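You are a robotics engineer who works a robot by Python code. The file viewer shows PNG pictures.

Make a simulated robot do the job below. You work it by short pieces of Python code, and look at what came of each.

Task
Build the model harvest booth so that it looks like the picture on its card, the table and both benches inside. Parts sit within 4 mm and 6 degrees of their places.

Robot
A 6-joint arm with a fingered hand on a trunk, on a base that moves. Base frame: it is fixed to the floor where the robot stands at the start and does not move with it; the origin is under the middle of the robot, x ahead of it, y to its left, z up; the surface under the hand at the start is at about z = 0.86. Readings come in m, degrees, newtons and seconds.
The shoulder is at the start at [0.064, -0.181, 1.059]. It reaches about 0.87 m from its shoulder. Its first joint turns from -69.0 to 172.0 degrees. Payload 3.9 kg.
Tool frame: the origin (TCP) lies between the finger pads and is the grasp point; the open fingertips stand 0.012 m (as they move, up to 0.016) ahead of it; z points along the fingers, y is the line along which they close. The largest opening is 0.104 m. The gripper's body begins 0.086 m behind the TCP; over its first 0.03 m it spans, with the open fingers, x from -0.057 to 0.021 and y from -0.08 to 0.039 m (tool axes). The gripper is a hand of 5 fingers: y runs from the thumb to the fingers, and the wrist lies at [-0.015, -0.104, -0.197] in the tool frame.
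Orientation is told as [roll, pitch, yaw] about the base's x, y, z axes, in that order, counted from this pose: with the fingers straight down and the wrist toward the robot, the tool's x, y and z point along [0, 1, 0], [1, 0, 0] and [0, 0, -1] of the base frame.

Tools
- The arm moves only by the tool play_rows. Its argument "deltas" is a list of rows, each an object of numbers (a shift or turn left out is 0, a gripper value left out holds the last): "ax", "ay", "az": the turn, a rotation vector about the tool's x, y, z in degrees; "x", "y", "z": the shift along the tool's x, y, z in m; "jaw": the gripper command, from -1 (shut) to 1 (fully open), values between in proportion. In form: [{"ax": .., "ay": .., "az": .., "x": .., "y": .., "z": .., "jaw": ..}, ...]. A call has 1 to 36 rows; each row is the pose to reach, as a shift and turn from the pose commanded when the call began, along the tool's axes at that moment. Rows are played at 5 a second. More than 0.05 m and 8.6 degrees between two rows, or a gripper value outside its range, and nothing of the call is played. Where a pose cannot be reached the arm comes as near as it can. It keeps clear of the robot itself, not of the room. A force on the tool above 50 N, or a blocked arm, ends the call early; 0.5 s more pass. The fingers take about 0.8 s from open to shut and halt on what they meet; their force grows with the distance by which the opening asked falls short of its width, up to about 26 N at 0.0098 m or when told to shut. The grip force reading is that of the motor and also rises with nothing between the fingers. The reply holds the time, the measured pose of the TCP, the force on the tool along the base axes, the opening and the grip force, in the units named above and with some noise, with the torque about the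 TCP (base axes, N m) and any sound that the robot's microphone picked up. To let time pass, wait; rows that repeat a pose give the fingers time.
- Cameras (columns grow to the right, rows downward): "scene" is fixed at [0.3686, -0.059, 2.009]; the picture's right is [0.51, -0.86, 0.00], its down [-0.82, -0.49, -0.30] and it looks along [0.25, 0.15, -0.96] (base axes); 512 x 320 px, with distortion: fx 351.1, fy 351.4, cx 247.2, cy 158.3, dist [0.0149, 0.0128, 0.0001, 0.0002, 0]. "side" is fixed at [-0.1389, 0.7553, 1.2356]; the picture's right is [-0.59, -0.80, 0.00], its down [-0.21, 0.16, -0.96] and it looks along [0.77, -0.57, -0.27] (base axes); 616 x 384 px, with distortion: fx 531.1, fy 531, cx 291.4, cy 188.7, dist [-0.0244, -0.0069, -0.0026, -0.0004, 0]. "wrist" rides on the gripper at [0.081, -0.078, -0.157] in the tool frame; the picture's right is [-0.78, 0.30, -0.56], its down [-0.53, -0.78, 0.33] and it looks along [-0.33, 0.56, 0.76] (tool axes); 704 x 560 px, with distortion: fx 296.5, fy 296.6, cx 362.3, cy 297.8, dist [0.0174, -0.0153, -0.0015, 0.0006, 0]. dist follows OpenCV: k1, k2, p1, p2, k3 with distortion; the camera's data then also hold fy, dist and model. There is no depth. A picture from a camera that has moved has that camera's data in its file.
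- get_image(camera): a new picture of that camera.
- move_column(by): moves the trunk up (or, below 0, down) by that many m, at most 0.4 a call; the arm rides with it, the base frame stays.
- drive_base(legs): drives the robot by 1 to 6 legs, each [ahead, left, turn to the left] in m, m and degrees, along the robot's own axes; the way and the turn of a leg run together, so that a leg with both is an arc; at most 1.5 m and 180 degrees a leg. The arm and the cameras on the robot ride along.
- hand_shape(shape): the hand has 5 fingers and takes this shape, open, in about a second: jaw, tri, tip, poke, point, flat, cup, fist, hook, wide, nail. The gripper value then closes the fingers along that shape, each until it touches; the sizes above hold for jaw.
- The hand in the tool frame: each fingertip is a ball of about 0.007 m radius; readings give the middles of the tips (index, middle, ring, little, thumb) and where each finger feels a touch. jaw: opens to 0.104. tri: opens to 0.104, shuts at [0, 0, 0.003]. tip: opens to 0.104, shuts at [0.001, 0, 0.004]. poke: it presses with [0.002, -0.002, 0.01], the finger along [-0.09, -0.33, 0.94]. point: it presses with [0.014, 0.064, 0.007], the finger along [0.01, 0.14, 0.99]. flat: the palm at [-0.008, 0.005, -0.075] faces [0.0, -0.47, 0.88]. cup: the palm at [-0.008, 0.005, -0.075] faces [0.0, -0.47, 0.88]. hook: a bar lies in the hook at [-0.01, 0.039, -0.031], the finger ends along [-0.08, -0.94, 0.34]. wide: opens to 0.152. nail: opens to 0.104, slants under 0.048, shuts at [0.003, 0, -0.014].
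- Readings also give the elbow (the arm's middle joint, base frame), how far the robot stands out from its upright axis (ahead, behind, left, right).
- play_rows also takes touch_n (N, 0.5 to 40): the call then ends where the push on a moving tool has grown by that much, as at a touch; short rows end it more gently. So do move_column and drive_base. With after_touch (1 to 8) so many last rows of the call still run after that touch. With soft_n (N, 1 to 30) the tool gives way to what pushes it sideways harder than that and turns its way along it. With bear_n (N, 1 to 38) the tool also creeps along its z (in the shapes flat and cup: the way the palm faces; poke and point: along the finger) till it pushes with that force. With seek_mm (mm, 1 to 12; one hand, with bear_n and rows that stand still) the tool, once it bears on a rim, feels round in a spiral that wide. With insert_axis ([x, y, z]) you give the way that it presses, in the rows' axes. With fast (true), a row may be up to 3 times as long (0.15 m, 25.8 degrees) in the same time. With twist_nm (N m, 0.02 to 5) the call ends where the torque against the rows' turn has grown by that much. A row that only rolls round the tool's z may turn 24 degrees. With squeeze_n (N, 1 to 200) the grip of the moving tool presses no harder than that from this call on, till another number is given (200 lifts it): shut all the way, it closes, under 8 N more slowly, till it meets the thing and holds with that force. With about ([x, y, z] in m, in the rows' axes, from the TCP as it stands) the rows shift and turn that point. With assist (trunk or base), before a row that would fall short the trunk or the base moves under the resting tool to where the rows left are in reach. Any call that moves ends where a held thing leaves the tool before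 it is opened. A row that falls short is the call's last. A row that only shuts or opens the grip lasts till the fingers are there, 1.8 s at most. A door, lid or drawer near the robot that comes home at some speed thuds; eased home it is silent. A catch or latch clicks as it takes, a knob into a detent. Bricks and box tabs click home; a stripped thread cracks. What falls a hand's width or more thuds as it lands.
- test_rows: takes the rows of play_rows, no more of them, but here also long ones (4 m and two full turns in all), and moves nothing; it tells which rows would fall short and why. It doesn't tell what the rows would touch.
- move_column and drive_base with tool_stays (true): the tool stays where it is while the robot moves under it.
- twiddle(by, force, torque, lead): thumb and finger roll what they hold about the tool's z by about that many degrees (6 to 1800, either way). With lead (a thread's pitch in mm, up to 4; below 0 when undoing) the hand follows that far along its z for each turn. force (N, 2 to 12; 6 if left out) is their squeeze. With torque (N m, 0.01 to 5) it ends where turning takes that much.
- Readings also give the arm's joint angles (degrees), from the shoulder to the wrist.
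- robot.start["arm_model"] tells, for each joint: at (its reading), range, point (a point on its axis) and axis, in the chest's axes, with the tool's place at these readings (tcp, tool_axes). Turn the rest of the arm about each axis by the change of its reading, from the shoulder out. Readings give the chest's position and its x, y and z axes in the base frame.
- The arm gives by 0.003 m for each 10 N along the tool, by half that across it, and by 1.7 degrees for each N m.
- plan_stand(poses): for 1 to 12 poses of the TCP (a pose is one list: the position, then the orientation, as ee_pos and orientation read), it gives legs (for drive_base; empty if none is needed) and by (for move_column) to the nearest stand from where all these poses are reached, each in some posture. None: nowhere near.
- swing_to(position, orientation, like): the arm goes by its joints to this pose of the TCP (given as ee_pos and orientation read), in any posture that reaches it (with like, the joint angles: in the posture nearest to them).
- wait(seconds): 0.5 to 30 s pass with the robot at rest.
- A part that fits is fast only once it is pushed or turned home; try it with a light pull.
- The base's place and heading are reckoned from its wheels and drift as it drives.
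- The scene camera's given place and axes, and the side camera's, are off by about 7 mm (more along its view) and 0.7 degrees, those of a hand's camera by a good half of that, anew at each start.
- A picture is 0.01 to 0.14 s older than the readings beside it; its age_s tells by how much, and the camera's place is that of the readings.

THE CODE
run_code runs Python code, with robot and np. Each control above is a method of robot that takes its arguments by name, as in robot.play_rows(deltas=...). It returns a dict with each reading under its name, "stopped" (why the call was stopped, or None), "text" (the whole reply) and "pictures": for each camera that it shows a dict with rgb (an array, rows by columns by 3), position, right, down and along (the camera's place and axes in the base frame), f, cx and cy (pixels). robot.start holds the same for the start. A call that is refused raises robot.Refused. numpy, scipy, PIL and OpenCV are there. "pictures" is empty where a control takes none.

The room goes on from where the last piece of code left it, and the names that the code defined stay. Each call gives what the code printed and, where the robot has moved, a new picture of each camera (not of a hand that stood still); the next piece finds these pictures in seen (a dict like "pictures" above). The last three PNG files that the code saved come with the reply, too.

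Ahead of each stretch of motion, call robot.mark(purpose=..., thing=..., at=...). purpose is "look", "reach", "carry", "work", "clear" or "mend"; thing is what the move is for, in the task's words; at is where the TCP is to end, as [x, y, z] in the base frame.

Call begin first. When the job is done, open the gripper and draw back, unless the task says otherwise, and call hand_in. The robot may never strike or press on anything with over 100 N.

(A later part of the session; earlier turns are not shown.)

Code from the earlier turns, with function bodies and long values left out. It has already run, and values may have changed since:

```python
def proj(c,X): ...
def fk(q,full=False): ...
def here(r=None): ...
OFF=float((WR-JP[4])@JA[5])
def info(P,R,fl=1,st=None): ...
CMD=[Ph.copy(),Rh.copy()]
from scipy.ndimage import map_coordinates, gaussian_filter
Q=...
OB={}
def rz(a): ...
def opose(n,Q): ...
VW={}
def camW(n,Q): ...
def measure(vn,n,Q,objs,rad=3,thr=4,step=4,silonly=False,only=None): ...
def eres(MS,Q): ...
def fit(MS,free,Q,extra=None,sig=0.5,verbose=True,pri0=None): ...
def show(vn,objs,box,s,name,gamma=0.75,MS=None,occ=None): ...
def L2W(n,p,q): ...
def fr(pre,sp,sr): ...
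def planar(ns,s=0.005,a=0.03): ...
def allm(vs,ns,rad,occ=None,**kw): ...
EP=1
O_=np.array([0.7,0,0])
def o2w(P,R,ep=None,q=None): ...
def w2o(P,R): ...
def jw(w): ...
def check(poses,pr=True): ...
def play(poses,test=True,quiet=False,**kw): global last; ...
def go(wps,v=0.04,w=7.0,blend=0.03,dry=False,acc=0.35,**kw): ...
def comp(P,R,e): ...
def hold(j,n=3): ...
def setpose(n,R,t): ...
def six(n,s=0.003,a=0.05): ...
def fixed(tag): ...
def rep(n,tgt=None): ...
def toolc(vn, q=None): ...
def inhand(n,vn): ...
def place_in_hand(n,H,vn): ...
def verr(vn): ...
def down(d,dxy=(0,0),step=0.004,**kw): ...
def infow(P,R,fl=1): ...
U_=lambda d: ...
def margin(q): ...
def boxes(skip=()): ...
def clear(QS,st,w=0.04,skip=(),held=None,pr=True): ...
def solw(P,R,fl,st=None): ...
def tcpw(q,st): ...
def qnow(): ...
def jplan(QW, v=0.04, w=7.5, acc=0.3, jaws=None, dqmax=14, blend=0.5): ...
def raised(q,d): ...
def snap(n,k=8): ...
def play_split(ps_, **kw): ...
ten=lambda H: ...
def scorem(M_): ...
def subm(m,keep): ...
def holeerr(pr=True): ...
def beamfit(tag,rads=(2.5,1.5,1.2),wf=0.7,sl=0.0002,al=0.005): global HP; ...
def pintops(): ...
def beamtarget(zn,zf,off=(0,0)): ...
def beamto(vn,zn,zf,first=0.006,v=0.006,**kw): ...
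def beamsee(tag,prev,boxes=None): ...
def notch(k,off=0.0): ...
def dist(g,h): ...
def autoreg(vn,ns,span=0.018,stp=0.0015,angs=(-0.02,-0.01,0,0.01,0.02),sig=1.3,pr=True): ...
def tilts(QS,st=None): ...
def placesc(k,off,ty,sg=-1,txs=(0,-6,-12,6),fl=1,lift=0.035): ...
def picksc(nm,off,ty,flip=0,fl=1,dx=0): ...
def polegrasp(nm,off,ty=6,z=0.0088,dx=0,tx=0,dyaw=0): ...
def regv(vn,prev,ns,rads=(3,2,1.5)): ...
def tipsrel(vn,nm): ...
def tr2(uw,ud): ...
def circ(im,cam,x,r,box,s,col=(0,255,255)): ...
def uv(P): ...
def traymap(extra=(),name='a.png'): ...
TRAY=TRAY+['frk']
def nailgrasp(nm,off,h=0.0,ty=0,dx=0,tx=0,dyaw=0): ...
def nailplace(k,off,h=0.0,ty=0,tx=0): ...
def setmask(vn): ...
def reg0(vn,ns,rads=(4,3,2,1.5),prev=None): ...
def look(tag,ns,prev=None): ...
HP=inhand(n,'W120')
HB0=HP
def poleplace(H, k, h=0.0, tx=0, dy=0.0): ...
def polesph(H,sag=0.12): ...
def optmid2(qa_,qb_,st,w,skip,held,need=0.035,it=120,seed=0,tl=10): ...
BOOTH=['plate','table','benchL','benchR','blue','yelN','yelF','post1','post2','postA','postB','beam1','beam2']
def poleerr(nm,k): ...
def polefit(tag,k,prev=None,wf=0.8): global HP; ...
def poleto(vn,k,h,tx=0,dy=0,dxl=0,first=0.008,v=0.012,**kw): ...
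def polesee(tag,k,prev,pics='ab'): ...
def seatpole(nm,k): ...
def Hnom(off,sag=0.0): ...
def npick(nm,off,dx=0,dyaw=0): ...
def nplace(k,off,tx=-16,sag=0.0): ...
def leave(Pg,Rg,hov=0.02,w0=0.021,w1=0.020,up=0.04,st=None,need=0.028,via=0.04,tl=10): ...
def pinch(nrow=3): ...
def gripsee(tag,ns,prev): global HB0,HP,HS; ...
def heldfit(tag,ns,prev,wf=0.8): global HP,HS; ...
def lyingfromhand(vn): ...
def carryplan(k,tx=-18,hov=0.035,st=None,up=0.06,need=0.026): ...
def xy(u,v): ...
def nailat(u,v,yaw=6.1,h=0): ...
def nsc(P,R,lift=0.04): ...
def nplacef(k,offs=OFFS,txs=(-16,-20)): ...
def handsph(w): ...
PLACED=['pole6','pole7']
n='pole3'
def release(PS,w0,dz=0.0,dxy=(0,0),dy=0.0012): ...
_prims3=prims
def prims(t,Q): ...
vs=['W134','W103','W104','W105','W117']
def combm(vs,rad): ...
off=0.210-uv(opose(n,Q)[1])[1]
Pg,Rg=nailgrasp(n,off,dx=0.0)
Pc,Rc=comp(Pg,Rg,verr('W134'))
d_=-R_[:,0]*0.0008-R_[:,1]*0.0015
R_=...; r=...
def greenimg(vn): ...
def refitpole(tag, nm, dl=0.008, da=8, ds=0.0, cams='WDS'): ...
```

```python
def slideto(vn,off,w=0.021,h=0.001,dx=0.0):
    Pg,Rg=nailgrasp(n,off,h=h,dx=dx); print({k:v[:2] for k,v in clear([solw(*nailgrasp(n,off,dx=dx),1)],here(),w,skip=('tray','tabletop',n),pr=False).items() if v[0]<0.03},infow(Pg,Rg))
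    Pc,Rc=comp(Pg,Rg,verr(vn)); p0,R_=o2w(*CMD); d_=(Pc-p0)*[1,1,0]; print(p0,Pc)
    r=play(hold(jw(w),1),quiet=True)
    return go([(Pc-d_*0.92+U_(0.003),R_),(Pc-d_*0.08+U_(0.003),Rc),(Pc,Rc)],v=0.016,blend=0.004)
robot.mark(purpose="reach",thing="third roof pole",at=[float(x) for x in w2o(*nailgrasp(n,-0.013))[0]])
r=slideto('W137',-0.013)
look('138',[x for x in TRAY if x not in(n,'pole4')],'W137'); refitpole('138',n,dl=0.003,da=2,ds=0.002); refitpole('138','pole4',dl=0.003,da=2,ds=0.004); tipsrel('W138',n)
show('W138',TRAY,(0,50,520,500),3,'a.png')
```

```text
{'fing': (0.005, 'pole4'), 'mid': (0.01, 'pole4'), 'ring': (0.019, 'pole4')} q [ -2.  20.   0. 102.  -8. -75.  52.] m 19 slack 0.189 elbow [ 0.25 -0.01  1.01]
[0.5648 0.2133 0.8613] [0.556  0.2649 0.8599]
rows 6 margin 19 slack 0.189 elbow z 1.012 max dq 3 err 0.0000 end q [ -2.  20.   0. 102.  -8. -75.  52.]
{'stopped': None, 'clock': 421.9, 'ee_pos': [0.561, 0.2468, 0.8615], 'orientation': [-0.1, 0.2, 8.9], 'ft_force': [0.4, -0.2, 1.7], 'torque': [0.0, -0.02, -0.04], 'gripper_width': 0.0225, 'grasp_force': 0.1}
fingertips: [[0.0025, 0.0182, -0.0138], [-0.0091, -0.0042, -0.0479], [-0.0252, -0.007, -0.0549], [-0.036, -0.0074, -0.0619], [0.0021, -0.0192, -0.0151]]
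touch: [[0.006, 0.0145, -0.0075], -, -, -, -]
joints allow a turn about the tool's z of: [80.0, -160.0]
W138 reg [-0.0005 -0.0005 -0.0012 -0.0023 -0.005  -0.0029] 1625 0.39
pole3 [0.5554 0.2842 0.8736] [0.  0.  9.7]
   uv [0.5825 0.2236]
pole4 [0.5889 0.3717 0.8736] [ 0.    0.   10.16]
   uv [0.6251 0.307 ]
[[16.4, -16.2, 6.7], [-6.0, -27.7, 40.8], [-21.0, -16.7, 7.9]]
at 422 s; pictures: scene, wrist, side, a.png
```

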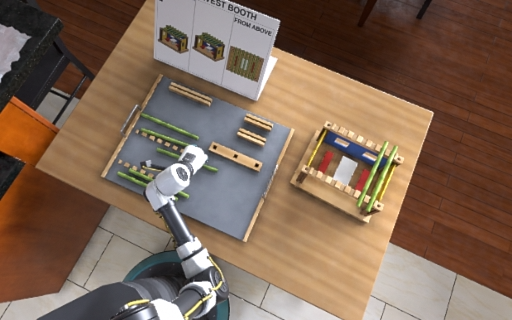

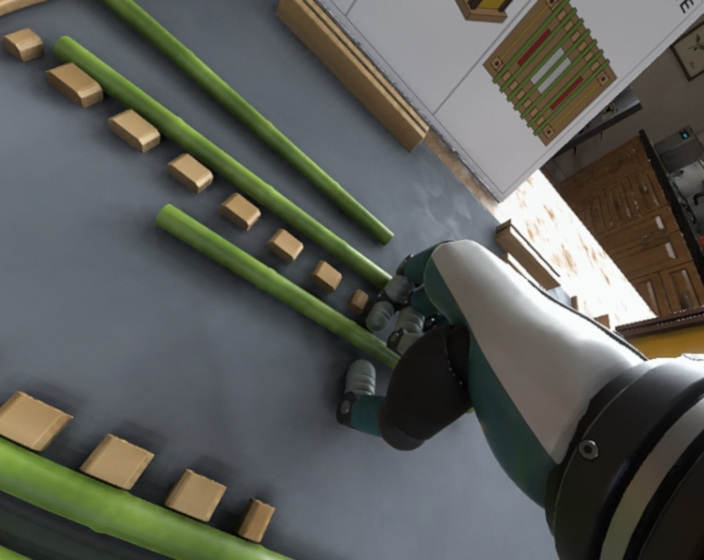

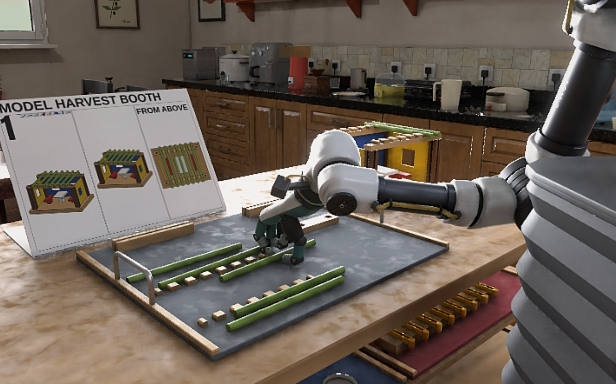

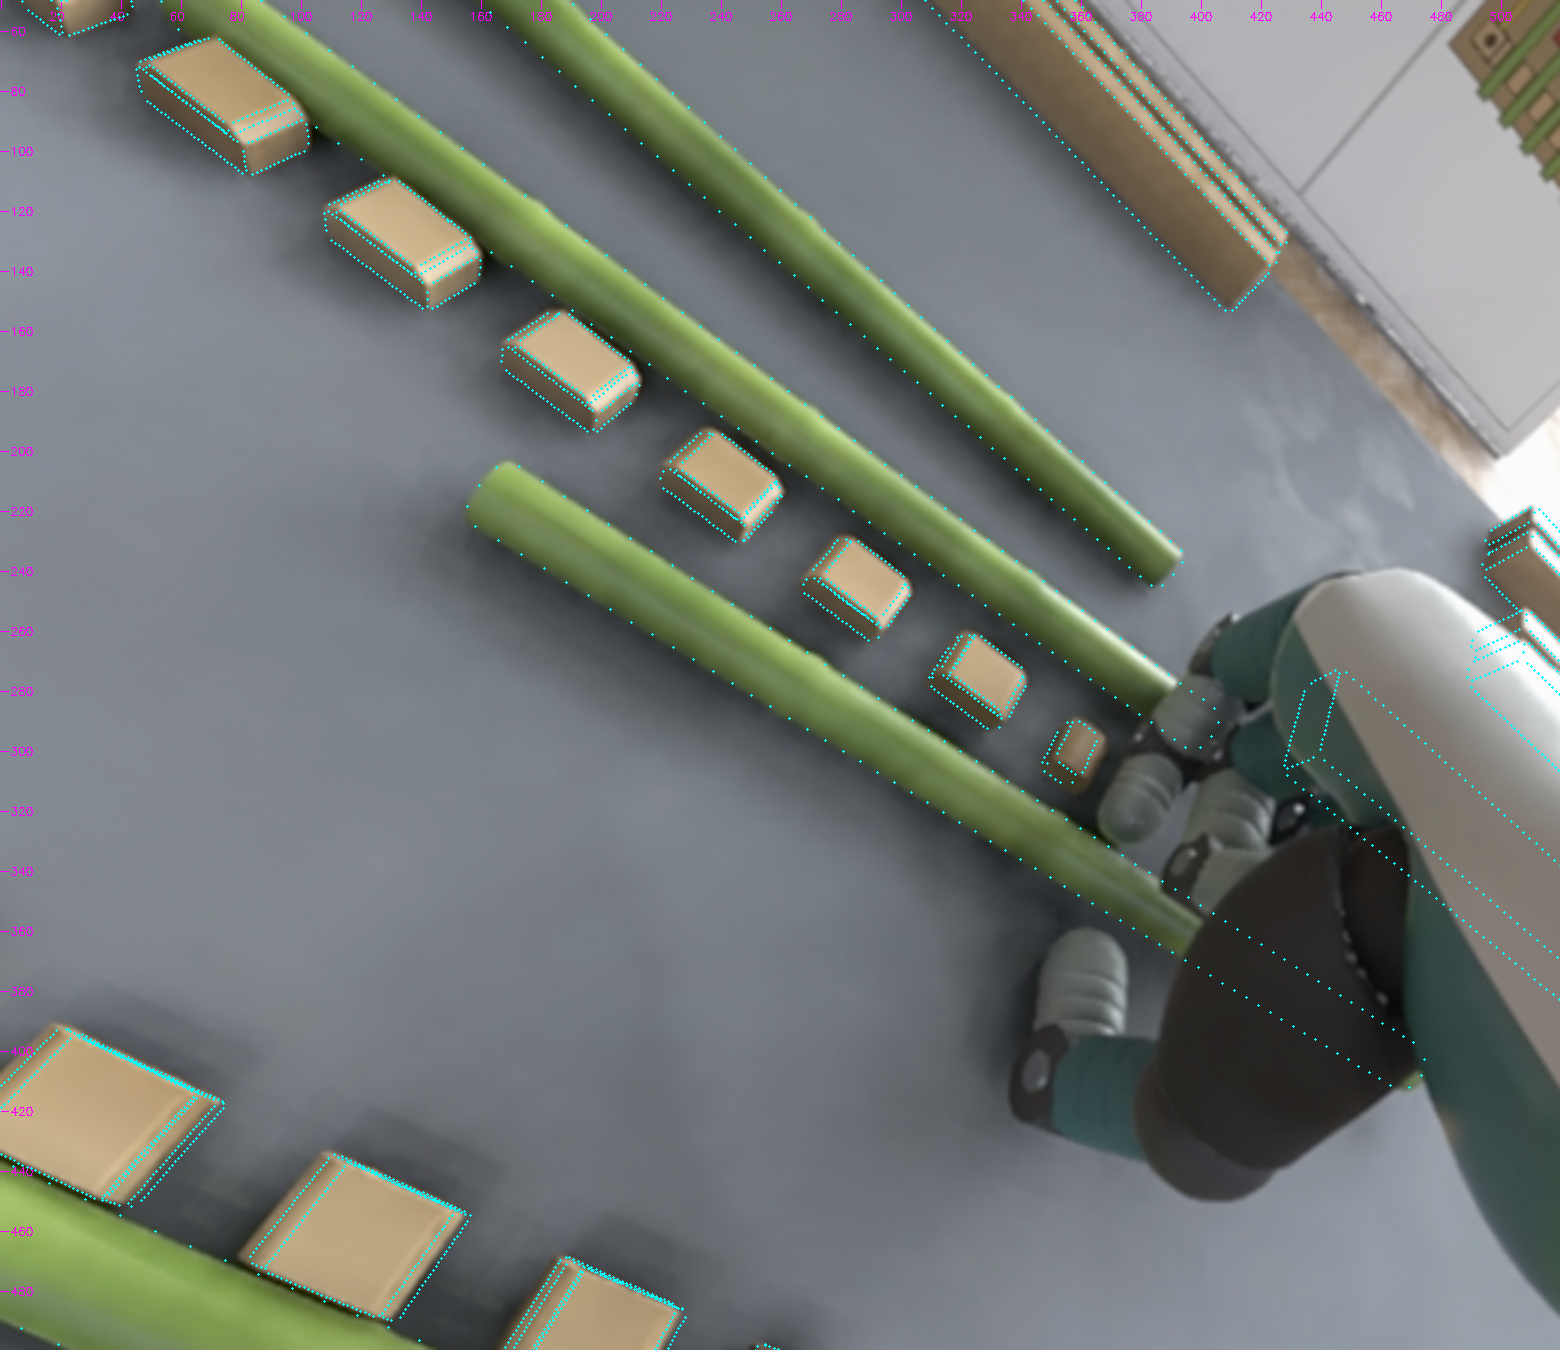

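```python
r=pinch(2)
gripsee('139',TRAY,'W138'); HS=polesph(HP,0.07); k=2
show('W139',TRAY,(120,160,520,480),3,'a.png')
QS,PS,cl,mm=carryplan(2); print(np.array(QS).round(0)[::2])
```

```text
[0.561, 0.2467, 0.8618] [0.54, -0.29, 2.77] [[0.0068, 0.0139, -0.007], None, None, None, None]
{'stopped': None, 'clock': 424.1, 'ee_pos': [0.5613, 0.2471, 0.8602], 'orientation': [0.2, 0.1, 8.8], 'ft_force': [0.8, -0.2, 2.8], 'torque': [0.02, -0.06, -0.03], 'gripper_width': 0.0094, 'grasp_force': 5.7}
mean force: [0.74, -0.26, 3.19]
fingertips: [[0.0037, 0.0101, -0.0146], [-0.0087, -0.0027, -0.0507], [-0.0251, -0.0068, -0.059], [-0.0363, -0.0079, -0.0656], [0.0037, -0.0134, -0.0162]]
touch: [[0.0045, 0.0093, -0.0121], -, -, -, [0.0027, -0.0065, -0.0147]]
joints allow a turn about the tool's z of: [80.0, -160.0]
W139 reg [-0.0006 -0.0002 -0.0002  0.0013 -0.0029 -0.    ] 1900 0.32
pole3 [0.5548 0.2844 0.8736] [0.  0.  9.8]
[[9.0, -16.0, 6.9], [-3.8, -28.6, 43.0], [-14.5, -16.2, 8.5]]
[1.    0.005 0.002] [ 19.8   1.2 -13.4]
q [ -9.  75.   0.  54.  31. -95. 114.] m 19 slack 0.045 elbow [ 0.42 -0.13  1.23] | q [  3.  66.   0.  46.  17. -92. 109.] m 22 slack 0.029 elbow [ 0.42 -0.1   1.19]
  mid [  23.   50.    0.   95.   14. -106.   59.] [ 0.734  0.028  7.234  9.204 18.001]
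  clear {'thumb': (0.032, 'yelN', 14), 'fing': (0.029, 'pole7', 18), 'held': (-0.006, 'beam1', 14)}
rows 24 margin 9 slack 0.045 elbow z 1.013 max dq 5 err 0.0000 end q [ -9.  75.   0.  54.  31. -95. 114.]
[ 0.  0.  1.  2.  3.  4.  4.  4.  5.  6.  7.  8.  9.  9. 10. 10. 11. 12. 13. 15. 17. 18.]
[[  -2.   22.    0.  106.   -6.  -79.   52.]
 [   3.   26.    0.  110.   -3.  -87.   51.]
 [  12.   32.    0.  108.    1.  -94.   49.]
 [  19.   40.    0.  104.    7. -101.   51.]
 [  22.   48.    0.   96.   13. -105.   58.]
 [  21.   55.    0.   89.   17. -106.   66.]
 [  17.   60.    0.   81.   21. -105.   75.]
 [  11.   64.    0.   74.   24. -103.   85.]
 [   5.   68.    0.   67.   27. -101.   95.]
 [  -2.   72.    0.   60.   29.  -98.  105.]
 [  -8.   74.    0.   55.   31.  -96.  112.]]
at 424 s; pictures: scene, wrist, side, a.png
```

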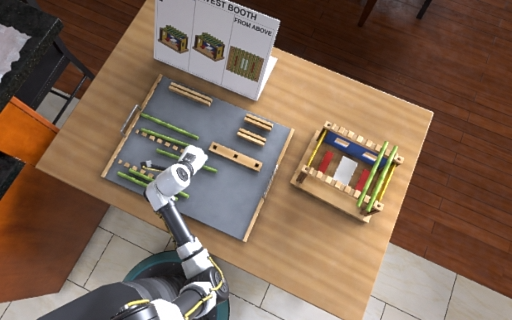

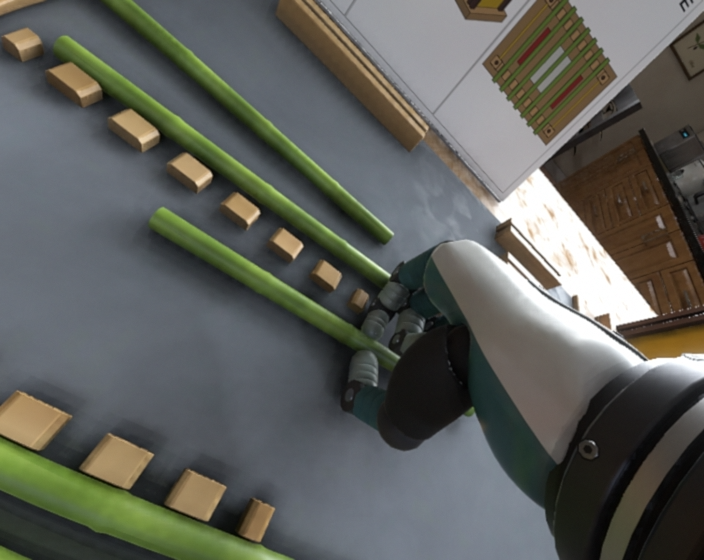

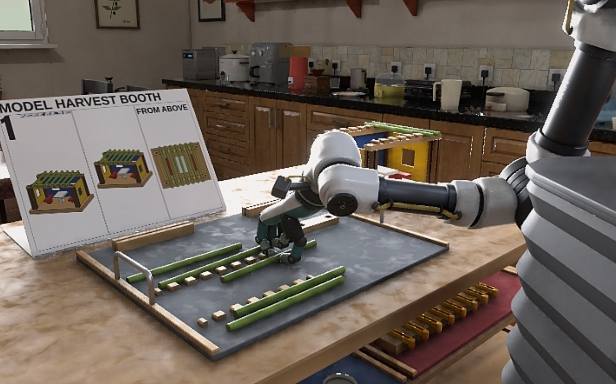

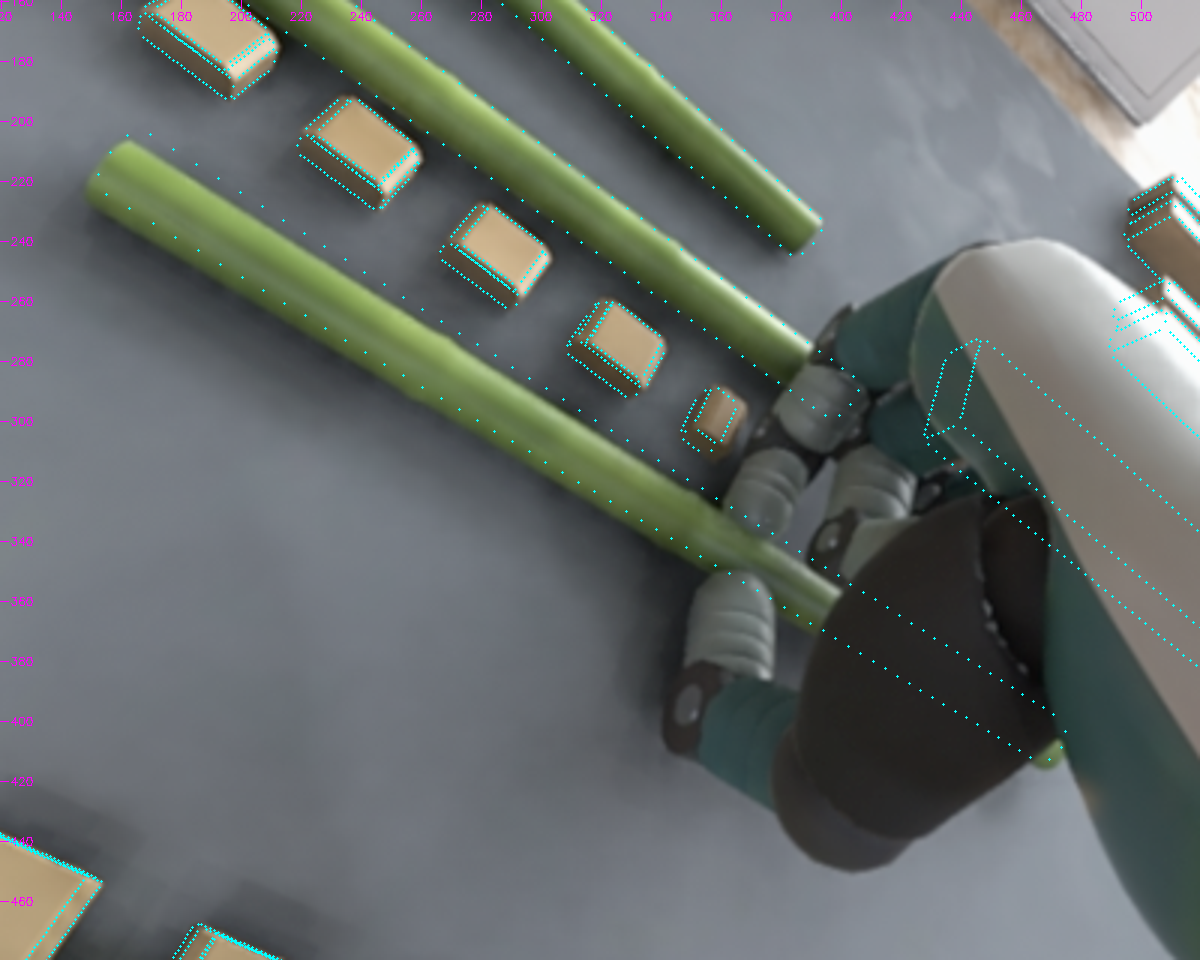

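```python
def gripsee(tag,ns,prev):
    global HP,HB0,HS
    look(tag,[x for x in ns if x!=n],prev); refitpole(tag,n,dl=0.005,da=4,ds=0.002)
    tipsrel('W'+tag,n); HP=inhand(n,'W'+tag); HB0=HP; HS=polesph(HP,0.07); print(HP[0][:,1].round(3),(HP[1]*1000).round(1))
reg0('W139',[x for x in TRAY if x!=n]); refitpole('139',n,dl=0.005,da=4,ds=0.002); tipsrel('W139',n); HP=inhand(n,'W139'); HB0=HP; HS=polesph(HP,0.07); print(HP[0][:,1].round(3),(HP[1]*1000).round(1))
show('W139',TRAY,(120,160,520,480),3,'a.png')
def fastclear(st,w,skip,held):
    names,BR,BT,BH=boxes(skip); c,A=st; hs=handsph(w); XH=np.array([x for _,x,_ in hs]+([x for x,_ in held] if held else [])); rH=np.array([r for _,_,r in hs]+([r for _,r in held] if held else []))
    rr=np.r_[rH,0.068,[0.047]*7,[0.043]*3,[0.045]*3]; Z=rz(Q['E%da'%EP]); e=np.array([Q['E%dx'%EP],Q['E%dy'%EP],0]); W_=lambda x:O_+Z@(c+A@x-O_)+e; tf=np.linspace(0.15,1,7)[:,None]
    def f(q):
        p,r,pp,aa=fk(q,True); P=W_(p); R=Z@A@r; el,wr,w5=W_(pp[2]),W_(pp[4]),W_(pp[4]-OFF*aa[4]); a7=R@np.array([0,0.6,0.8])
        X=np.r_[P+XH@R.T,[el],el+(w5-el)*tf,wr+a7*np.array([[-0.02],[0.02],[0.06]]),w5+(wr-w5)*np.array([[-0.3],[0.5],[1.2]])]
        D=np.abs(((X[None]-BT[:,None])@BR))-BH[:,None]; d=np.linalg.norm(np.maximum(D,0),axis=2)+np.minimum(D.max(2),0)-rr[None]
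        return d.min(),P,R
    return f
def optmid2(qa_,qb_,st,w,skip,held,need=0.035,it=260,seed=0,tl=10):
    rs=np.random.RandomState(seed); f=fastclear(st,w,skip,held); m0=np.array([qa_+(qb_-qa_)/3,qa_+(qb_-qa_)*2/3])
    def curve(m,N=13): return [(1-t)**3*qa_+3*t*(1-t)**2*m[0]+3*t*t*(1-t)*m[1]+t**3*qb_ for t in np.linspace(0,1,N)]
    c0,c1=f(qa_)[0],f(qb_)[0]; tt=np.linspace(0,1,29); nd=np.minimum(need,np.minimum(c0+0.1*tt,c1-0.002+0.05*(1-tt)))
    def cost(m):
        QS=curve(m,29); F=[f(q) for q in QS]; c=np.array([x[0] for x in F]); mg=min(min(margin(q),max(78,qb_[1]+8,qa_[1]+8)-q[1],q[3]-min(33,qa_[3]-8,qb_[3]-8)) for q in QS[1:-1])
        Pp=np.array([x[1] for x in F]); pt=max(np.degrees(np.arcsin(abs(x[2][2,0]))) for x in F); rl=max(np.degrees(np.arcsin(abs(x[2][2,1]))) for x in F); v=np.maximum(0,nd-c)
        return np.linalg.norm(np.diff(Pp,axis=0),axis=1).sum()+25*v.max()+3*v.sum()+0.1*max(0,7-mg)+0.0003*np.abs(m-m0).sum()+0.02*max(0,pt-tl)+0.01*max(0,rl-24),c[3:-3].min(),mg,pt,rl
    m=m0.copy(); b=cost(m)
    for i in range(it):
        d=rs.randn(2,7)*(9 if i<it*.3 else 4 if i<it*.7 else 1.5)*(rs.rand(2,1)<0.75); d[:,2]=0
        if rs.rand()<0.3: d[1]=d[0]
        c=cost(m+d)
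        if c[0]<b[0]: m,b=m+d,c
    print('  mid',np.round(b,3)); return curve(m)
def dense(QS): return [a+(b-a)*t for a,b in zip(QS[:-1],QS[1:]) for t in (0,0.5)]+[QS[-1]]
def carryplan(k,tx=-18,hov=0.035,st=None,up=0.06,need=0.026):
    Ph,Rh=poleplace(HP,k,hov,tx); qh=solw(Ph,Rh,1,st); q0=qnow(); q1=raised(q0,U_(up))
    print(info(*w2o(Ph,Rh),1,st),'|',info(*w2o(*poleplace(HP,k,0,tx)),1,st))
    mid=optmid2(q1,qh,here(),0.008,(n,),HS,need=need)
    QS,PS=jplan([raised(q0,U_(0.016)),q1]+mid[1:],v=0.04,w=7.0,acc=0.3); cl=clear(dense(QS[3:]),here(),0.008,skip=(n,),held=HS)
    p0,R_=o2w(*CMD); PS=[(*w2o(p0+U_(d),R_),None) for d in (0.008,0.016)]+PS; mm=check(PS); print(tilts(QS))
    return QS,PS,cl,mm
import time; t0=time.time()
QS,PS,cl,mm=carryplan(2,tx=-22); print(np.array([tcpw(q,here())[0] for q in QS]).round(3)[::2],time.time()-t0)
```

```text
W139 reg [-0.0006 -0.0002 -0.0002  0.0012 -0.0029 -0.0001] 1905 0.33
pole3 [0.5526 0.2838 0.8736] [ 0.    0.   10.07]
   uv [0.5796 0.2235]
[[11.2, -15.9, 6.9], [-1.7, -28.4, 43.0], [-12.3, -15.9, 8.5]]
[ 1.    -0.     0.002] [ 19.6  -1.1 -13.4]
q [ -1.  70.   0.  51.  19. -97. 110.] m 18 slack 0.038 elbow [ 0.42 -0.11  1.21] | q [  8.  63.   0.  42.   9. -92. 108.] m 22 slack 0.023 elbow [ 0.42 -0.08  1.18]
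  mid [ 0.631  0.026  7.112  6.873 22.   ]
  clear {'thumb': (0.037, 'pole7', 32), 'fing': (0.03, 'pole7', 32), 'held': (0.021, 'beam1', 31)}
rows 22 margin 7 slack 0.038 elbow z 1.013 max dq 5 err 0.0000 end q [ -1.  70.   0.  51.  19. -97. 110.]
[ 0.  0.  2.  4.  5.  7.  9. 10. 11. 13. 14. 15. 16. 17. 17. 18. 19. 21. 21. 22.]
[[ 0.556  0.265  0.887]
 [ 0.576  0.248  0.925]
 [ 0.616  0.21   0.941]
 [ 0.653  0.166  0.963]
 [ 0.687  0.115  0.988]
 [ 0.718  0.053  1.014]
 [ 0.742 -0.015  1.036]
 [ 0.758 -0.088  1.047]
 [ 0.761 -0.163  1.046]
 [ 0.755 -0.219  1.04 ]] 9.236172676086426
at 424 s; pictures: a.png
```

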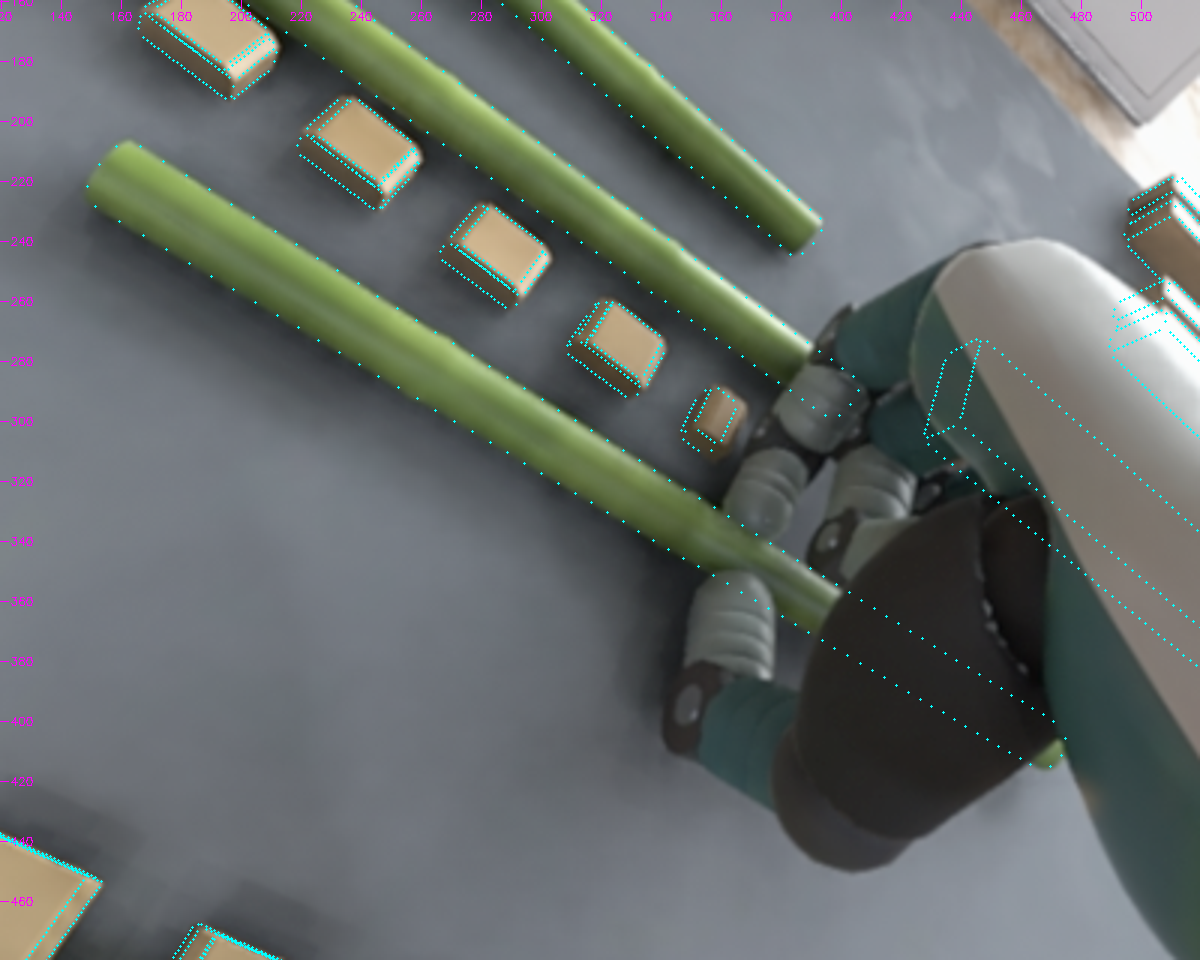

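```python
robot.mark(purpose="carry",thing="third roof pole",at=[float(x) for x in w2o(*poleplace(HP,2,0,-22))[0]])
r=play_split(PS)
if not r['stopped']:
    snap('W140'); fixed('140'); setmask('W140'); place_in_hand(n,HP,'W140')
    E0=[Q['E%d%s'%(EP,k_)] for k_ in 'xya']
    polefit('140',2)
    show('W140',BOOTH+PLACED+[n],(100,160,520,520),3,'a.png'); show('D140',[n,'beam1','beam2']+PLACED,(305,95,460,165),9,'b.png'); show('S140',[n,'beam1','beam2','plate']+PLACED,(280,100,440,240),7,'c.png')
    for tx in (-22,-26): print(infow(*poleplace(HP,2,0.012,tx)),'|',infow(*poleplace(HP,2,0,tx)))
```

```text
{'stopped': None, 'clock': 429.2, 'ee_pos': [0.7508, -0.2523, 1.0388], 'orientation': [-0.1, -22.2, -89.2], 'ft_force': [-0.4, 0.0, -0.6], 'torque': [-0.01, -0.05, 0.01], 'gripper_width': 0.0066, 'grasp_force': 4.7}
fingertips: [[0.0044, 0.0093, -0.0132], [-0.0077, -0.0024, -0.0577], [-0.0248, -0.0051, -0.0636], [-0.0369, -0.0065, -0.0692], [0.0045, -0.0126, -0.0153]]
touch: [[0.0029, 0.0035, -0.0126], -, -, -, [0.0025, -0.0077, -0.0136]]
joints allow a turn about the tool's z of: [0.0, 0.0]
W140 reg [ 0.003   0.0001 -0.0014 -0.0077  0.0044  0.0052] [('W140', 61, np.float64(0.19)), ('D140', 92, np.float64(0.22))] axis in hand [0.999 0.024 0.038] [ 19.5  -2.2 -13.2]
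pole-seat back [ 6.4 -3.3 30.7] mid [ 6.5 -0.7 33.2] front [ 6.6  1.9 35.8]
q [-10.  71.   0.  55.  25. -94. 116.] m 21 slack 0.047 elbow [ 0.42 -0.13  1.21] | q [ -5.  68.   0.  52.  20. -93. 115.] m 21 slack 0.041 elbow [ 0.41 -0.12  1.2 ]
q [ -4.  67.   0.  52.  14. -95. 114.] m 19 slack 0.040 elbow [ 0.42 -0.12  1.19] | q [ -0.  65.   0.  49.  10. -94. 112.] m 21 slack 0.035 elbow [ 0.41 -0.11  1.18]
at 429 s; pictures: scene, wrist, side, a.png, b.png, c.png
```

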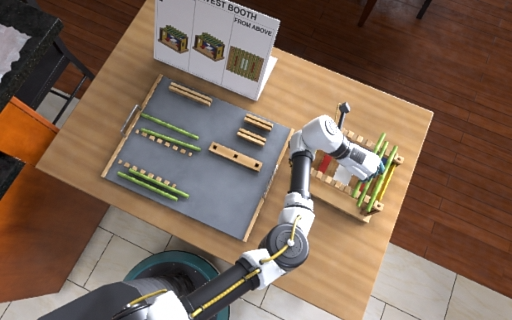

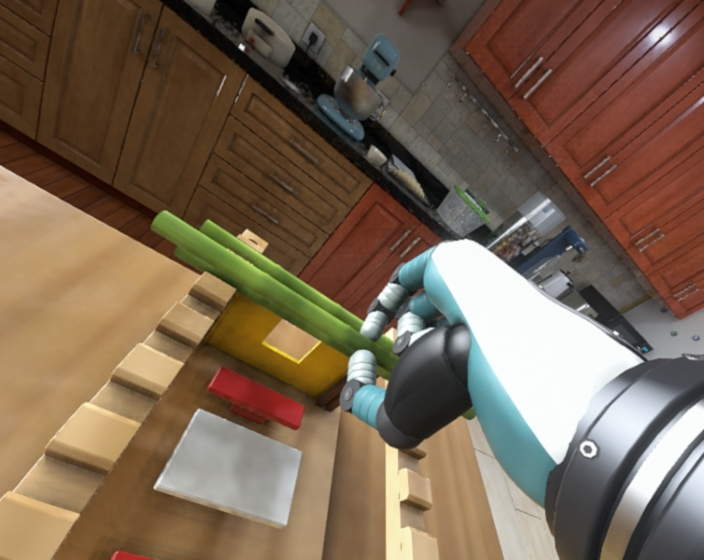

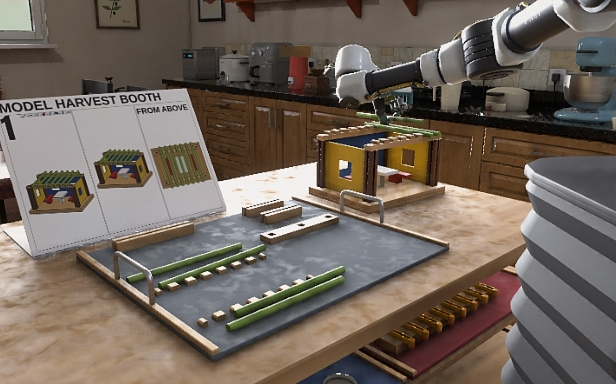

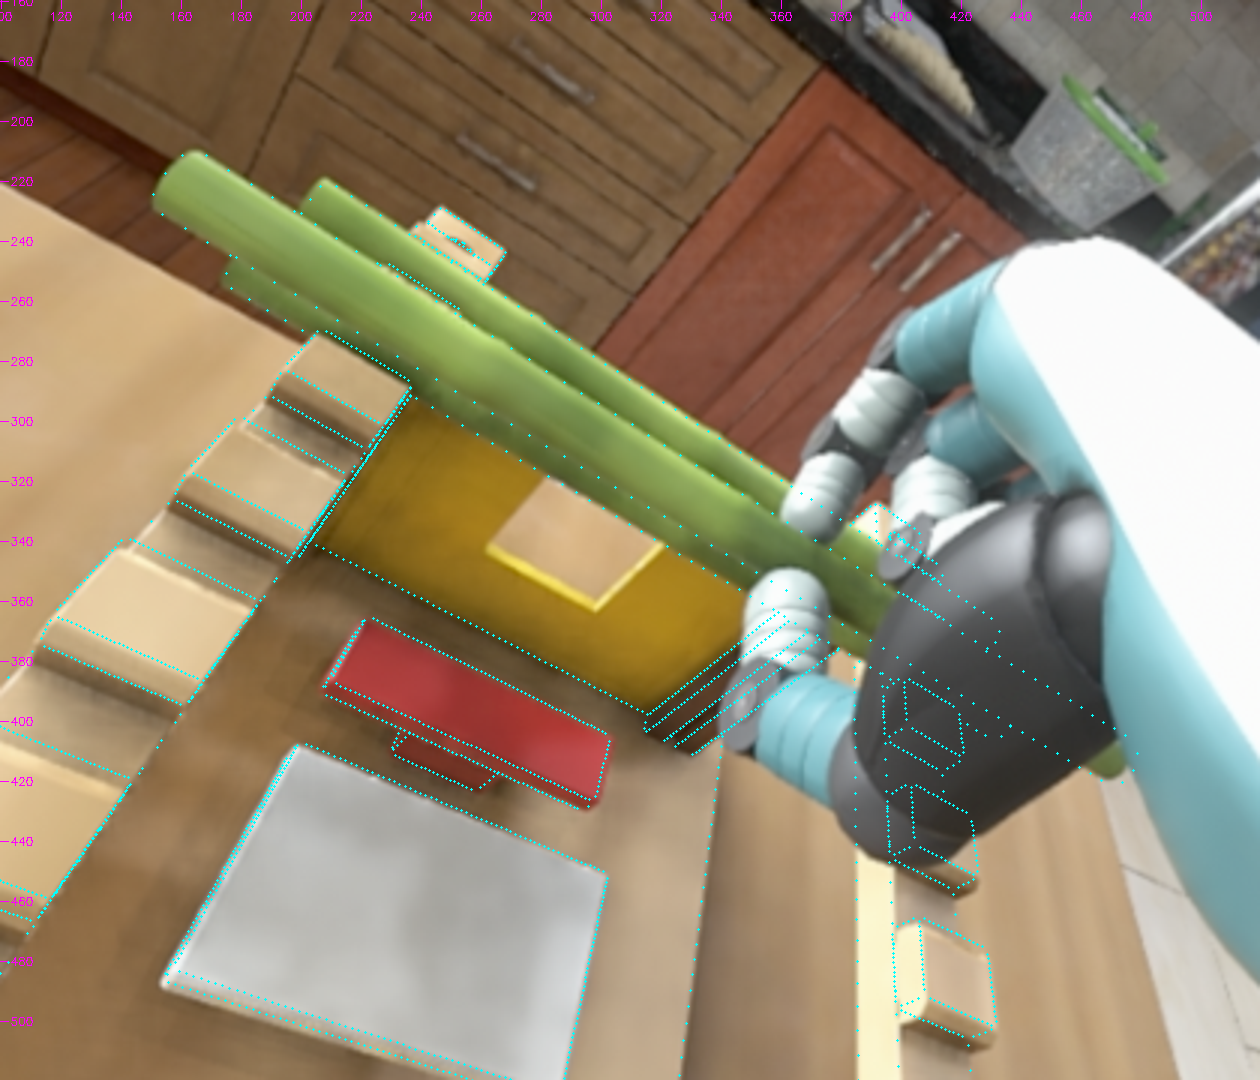

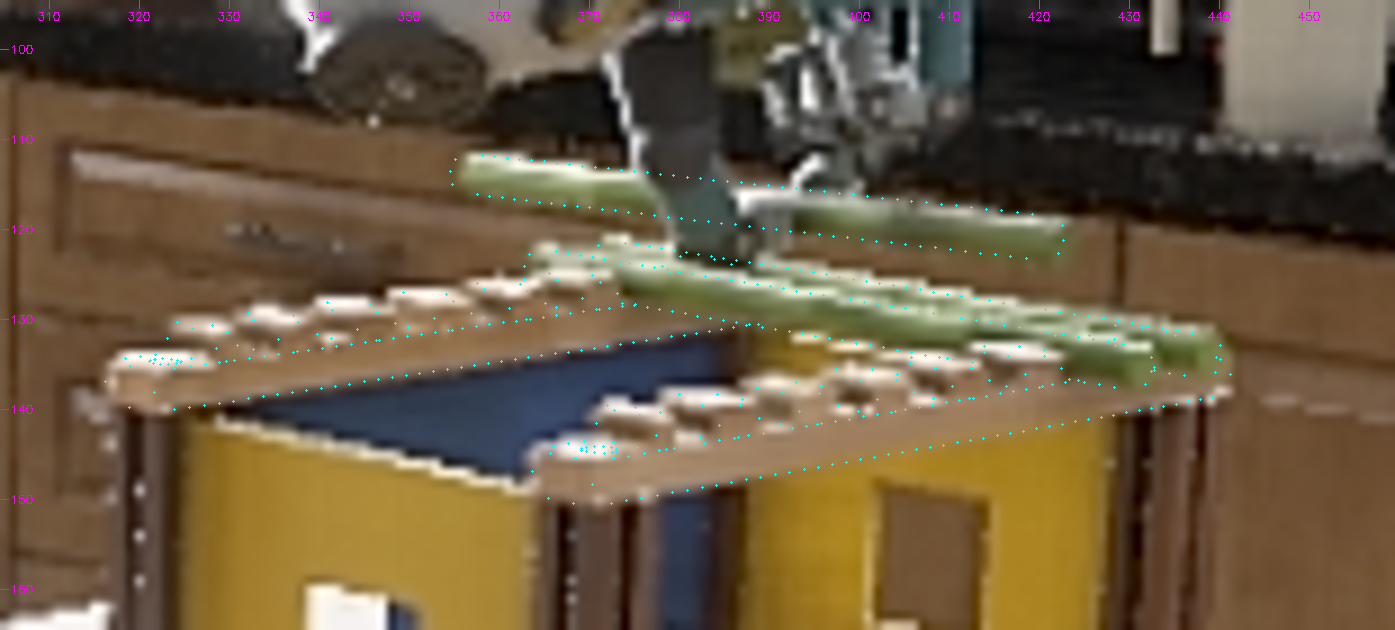

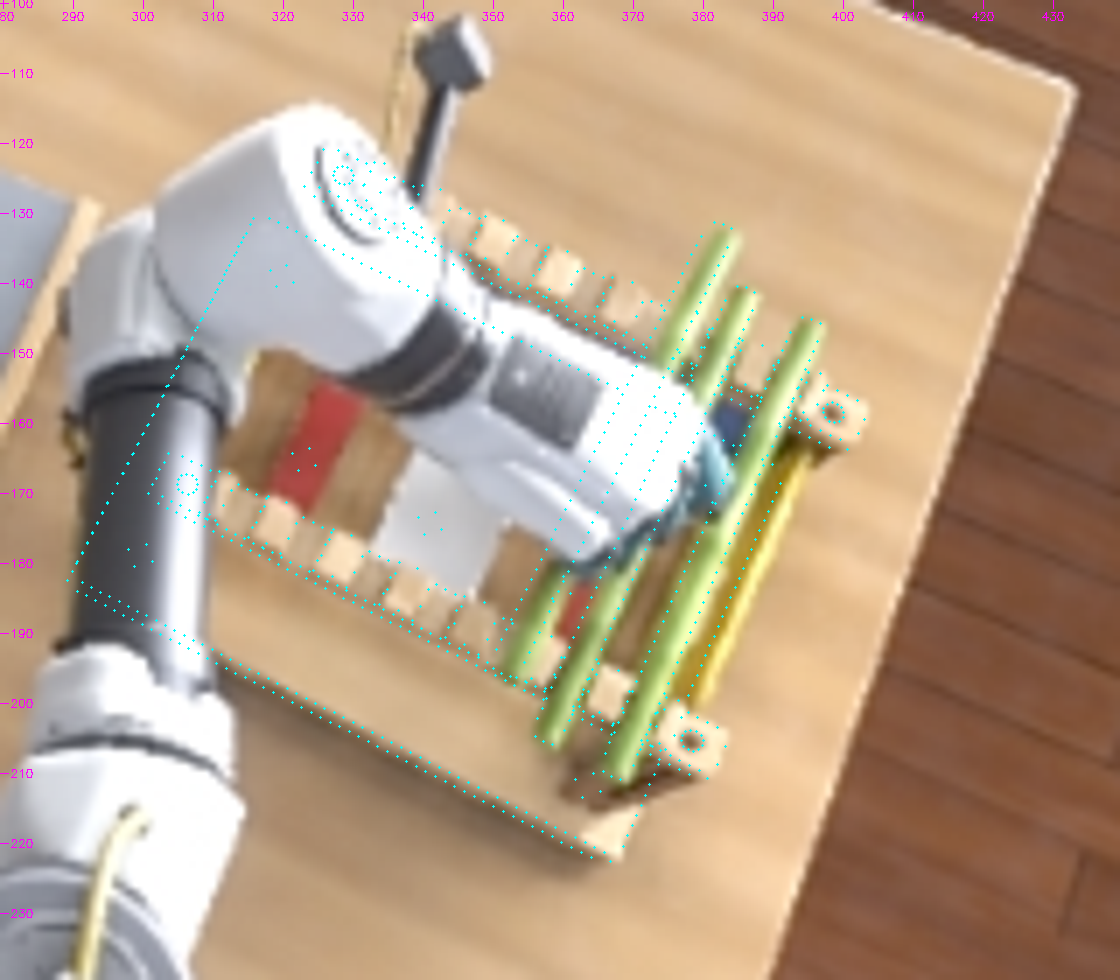

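```python
PB_=_prims3('beam',Q)
for p in PB_: print(p[0],np.round(np.array(p[1])*1000,2),np.round(np.array(p[2])*1000,2))
_prims4=prims
def prims(t,Q):
    if t=='beam':
        P=_prims3(t,Q); out=[P[0]]; top=[]; c=0.002; L=0.0085
        for k,cc,h in P[1:9]:
            z0=cc[2]-h[2]; H=2*h[2]; y=cc[1]
            if abs(y)>0.09: y=np.sign(y)*(0.0965+0.0045); l=0.0045
            else: l=L
            out.append((k,(0,y,z0+(H-c)/2),(h[0],l,(H-c)/2))); top.append(('box',(0,y,z0+H-c/2),(h[0],l-c,c/2)))
        return out+list(P[9:])+top
    return _prims4(t,Q)
def bm(vn,rad,step=2):
    out=[]
    for m in allm([vn],BOOTH+PLACED,rad,step=step,silonly=rad>2):
        if m['o'][:4]=='beam':
            pi=m['S'][:,0].astype(int); S=m['S']; alongx=np.abs(S[:,4])>0; alongy=np.abs(S[:,5])>0
            keep=(pi==0)|(pi==9)|(pi==10)|((pi>=1)&(pi<=8)&alongx&(S[:,3]>0)&(S[:,7]>0))|((pi>10)&(S[:,3]>0)&alongy)
            m=subm(m,keep)
        if m['o'][:4]=='pole': m['w']=m['w']*0.5
        if len(m['w']): out.append(m)
    return out
def regbooth(vn,inits):
    best_=[]
    for x in inits:
        for i in range(6): Q['%s:%d'%(vn,i)]=float(x[i])
        for rad in (4,3,2,1.5):
            if n not in PLACED: place_in_hand(n,HP,vn)
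            M_=bm(vn,rad); fit(M_,fr(vn+':',0.001,0.0015),Q,verbose=False)
        best_.append((scorem(bm(vn,1.2)),[Q['%s:%d'%(vn,i)] for i in range(6)]))
    for s_,x in best_: print('   ',round(s_),np.round(x,4))
    x=max(best_,key=lambda b:b[0])[1]
    for i in range(6): Q['%s:%d'%(vn,i)]=x[i]
regbooth('W140',[np.zeros(6),[0.002,0.002,0,0,0,0],[0.002,-0.002,0,0,0,0],[0.002,0.002,-0.002,0,0,0],[0.003,0.0001,-0.0014,-0.0077,0.0044,0.0052]])
place_in_hand(n,HP,'W140'); poleerr(n,2)
show('W140',BOOTH+PLACED+[n],(60,160,480,560),3,'a.png')
```

```text
box [0.   0.   5.59] [ 10.05 127.8    5.59]
box [  0.   -75.18  15.21] [10.05  7.43  4.02]
box [  0.   -45.11  15.21] [10.05  7.43  4.02]
box [  0.   -15.04  15.21] [10.05  7.43  4.02]
box [ 0.   15.04 15.21] [10.05  7.43  4.02]
box [ 0.   45.11 15.21] [10.05  7.43  4.02]
box [ 0.   75.18 15.21] [10.05  7.43  4.02]
box [  0.   101.65  15.21] [10.05  3.83  4.02]
box [   0.   -101.65   15.21] [10.05  3.83  4.02]
disc [  0.   114.99  11.19] [4.4 4.4 0. ]
disc [   0.   -114.99   11.19] [4.4 4.4 0. ]
    564 [ 0.0036 -0.0028 -0.0014 -0.0008  0.0064  0.0024]
    287 [ 0.003   0.0021 -0.0007 -0.0082  0.0019 -0.0001]
    581 [ 0.0034 -0.0027 -0.0012 -0.0006  0.006   0.0035]
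    252 [ 0.0029  0.004  -0.0006 -0.0012  0.0032  0.003 ]
    581 [ 0.0034 -0.0027 -0.0012 -0.0006  0.006   0.0035]
pole-seat back [ 6.4 -5.4 29.9] mid [ 6.5 -2.6 32.6] front [ 6.6  0.1 35.3]
at 429 s; pictures: a.png
```

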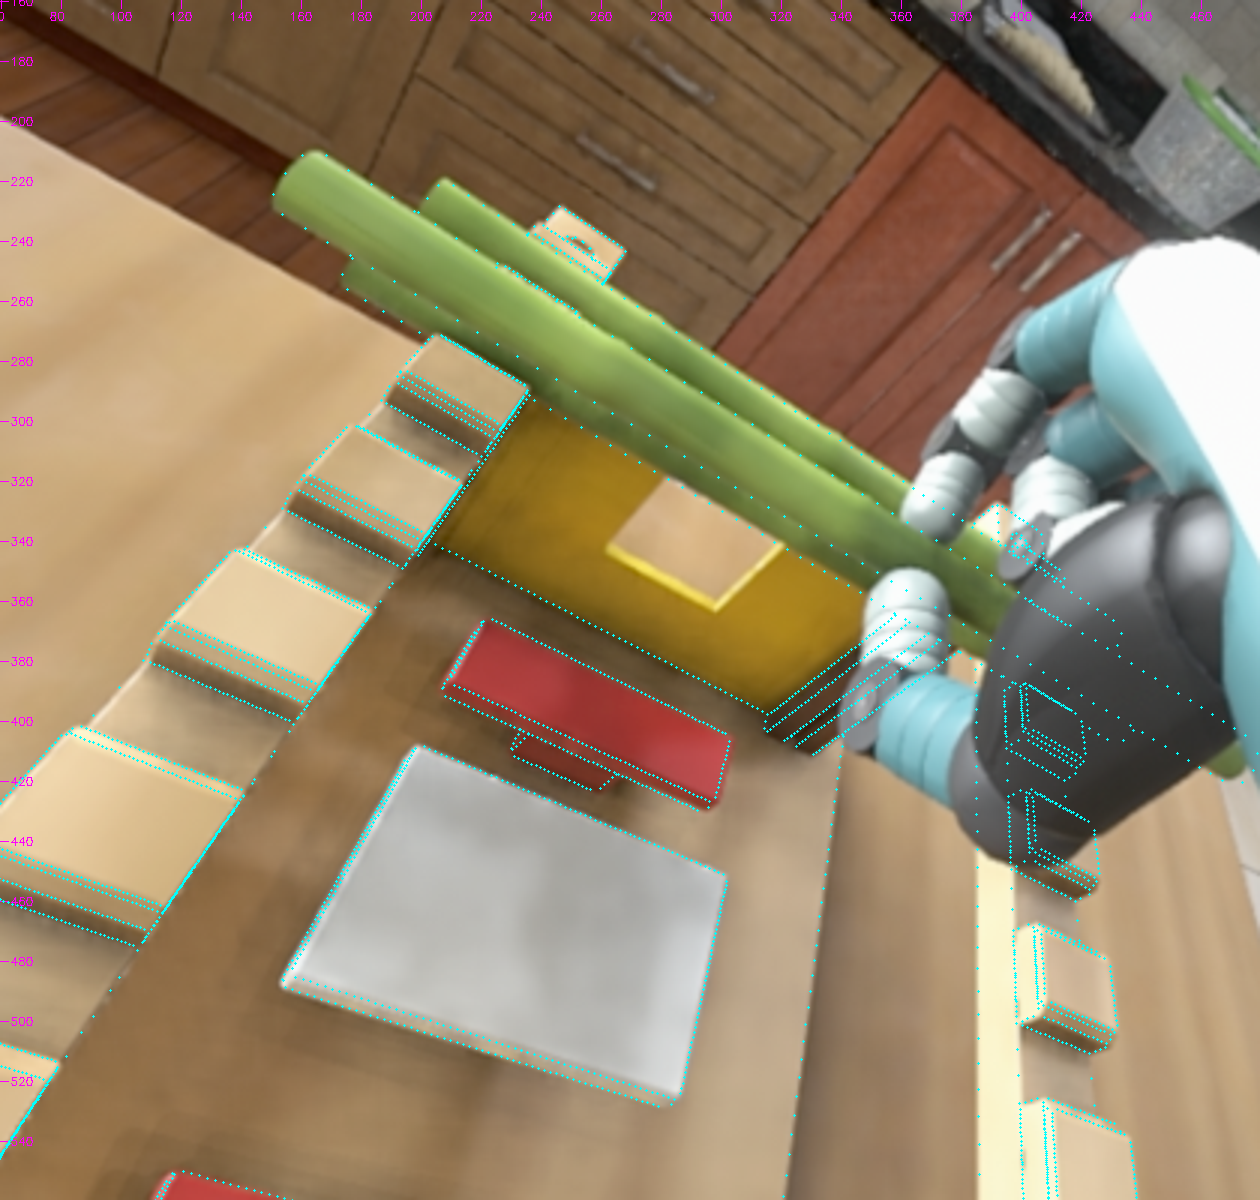

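```python
def polefit(tag,k,prev=None,wf=0.8,pr=False):
    global HP
    vn='W'+tag; x0=np.zeros(6) if prev is None else np.array([Q['%s:%d'%(prev,i)] for i in range(6)])
    import io,contextlib
    with contextlib.redirect_stdout(io.StringIO()):
        regbooth(vn,[x0,x0+[0,0.002,0,0,0,0],x0+[0,-0.002,0,0,0,0],x0+[0.002,0,0,0,0,0],x0+[-0.002,0,0,0,0,0]])
    sc_=scorem(bm(vn,1.2))
    place_in_hand(n,HP,vn); R_,t_=opose(n,Q); P,R=toolc(vn); piv=P+R@np.array([0.003,0,-0.0135]); yl=(piv-t_)@R_[:,1]; p0=t_+R_[:,1]*yl
    ex=lambda q:(L2W(n,(0,yl,0),q)-p0)/0.0005*3
    for rad in (4,3,2,1.5,1.2):
        M_=allm([vn],[n],rad,step=1.5); F_=[m for m in [measure('D'+tag,n,Q,list(OB),min(rad,3),step=1)] if m]
        for m in F_: m['w']=m['w']*wf
        fit(M_+F_,six(n,0.002,0.03),Q,ex,verbose=False)
    H=inhand(n,vn); print(vn,round(sc_),'reg',np.round([Q['%s:%d'%(vn,i)] for i in range(6)],4),[(m['v'],len(e),float(np.median(np.abs(e)).round(2))) for m,e in zip(M_+F_,eres(M_+F_,Q))],'axis in hand',H[0][:,1].round(3),(H[1]*1000).round(1)); HP=H
    return poleerr(n,k)
def polesee(tag,k,prev,pics='ab'):
    snap('W'+tag); fixed(tag); setmask('W'+tag); out=polefit(tag,k,prev)
    if 'a' in pics: show('W'+tag,BOOTH+PLACED+[n],(100,140,520,500),3,'a.png')
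    if 'b' in pics: show('D'+tag,[n,'beam1','beam2']+PLACED,(305,95,460,165),8,'b.png')
    if 'c' in pics: show('S'+tag,[n,'beam1','beam2']+PLACED,(290,110,420,230),6,'c.png')
    return out
polefit('140',2,'W140')
Pt,Rt=comp(*poleplace(HP,2,0.011,-22),verr('W140')); print(infow(Pt,Rt))
r=poleto('W140',2,0.011,tx=-22,dxl=0.001)
polesee('141',2,'W140','abc')
```

```text
W140 582 reg [ 0.0034 -0.0027 -0.0012 -0.0006  0.006   0.0035] [('W140', 60, 0.18), ('D140', 102, 0.22)] axis in hand [0.999 0.024 0.036] [ 19.4  -2.2 -13.3]
pole-seat back [ 6.3 -5.2 30.1] mid [ 6.4 -2.5 32.7] front [ 6.5  0.1 35.2]
q [-22.  77.   0.  62.  37. -93. 124.] m 21 slack 0.062 elbow [ 0.42 -0.14  1.25]
move [ -4.82   1.8  -22.31] [ 0.29 -1.86  1.87]
rows 4 margin 18 slack 0.050 elbow z 1.228 max dq 11 err 0.0000 end q [-20.  76.   0.  61.  34. -94. 123.]
{'stopped': None, 'clock': 430.7, 'ee_pos': [0.7464, -0.2506, 1.0155], 'orientation': [1.9, -21.9, -88.3], 'ft_force': [-0.4, 0.5, -0.3], 'torque': [0.02, 0.0, -0.01], 'gripper_width': 0.0066, 'grasp_force': 5.2}
fingertips: [[0.0044, 0.0093, -0.0132], [-0.0077, -0.0024, -0.0577], [-0.0248, -0.0051, -0.0636], [-0.0369, -0.0065, -0.0692], [0.0045, -0.0126, -0.0153]]
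touch: [[0.0041, 0.0038, -0.0131], -, -, -, [0.0028, -0.0071, -0.0128]]
joints allow a turn about the tool's z of: [0.0, 0.0]
W141 553 reg [ 0.0029 -0.0023 -0.0013 -0.0022  0.0058  0.0014] [('W141', 68, 0.22), ('D141', 66, 0.78)] axis in hand [0.999 0.026 0.041] [ 19.5  -2.  -13.3]
pole-seat back [ 1.8  0.5 10.4] mid [ 1.8  1.1 10.8] front [ 1.8  1.7 11.2]
at 431 s; pictures: scene, wrist, side, a.png, b.png, c.png
```

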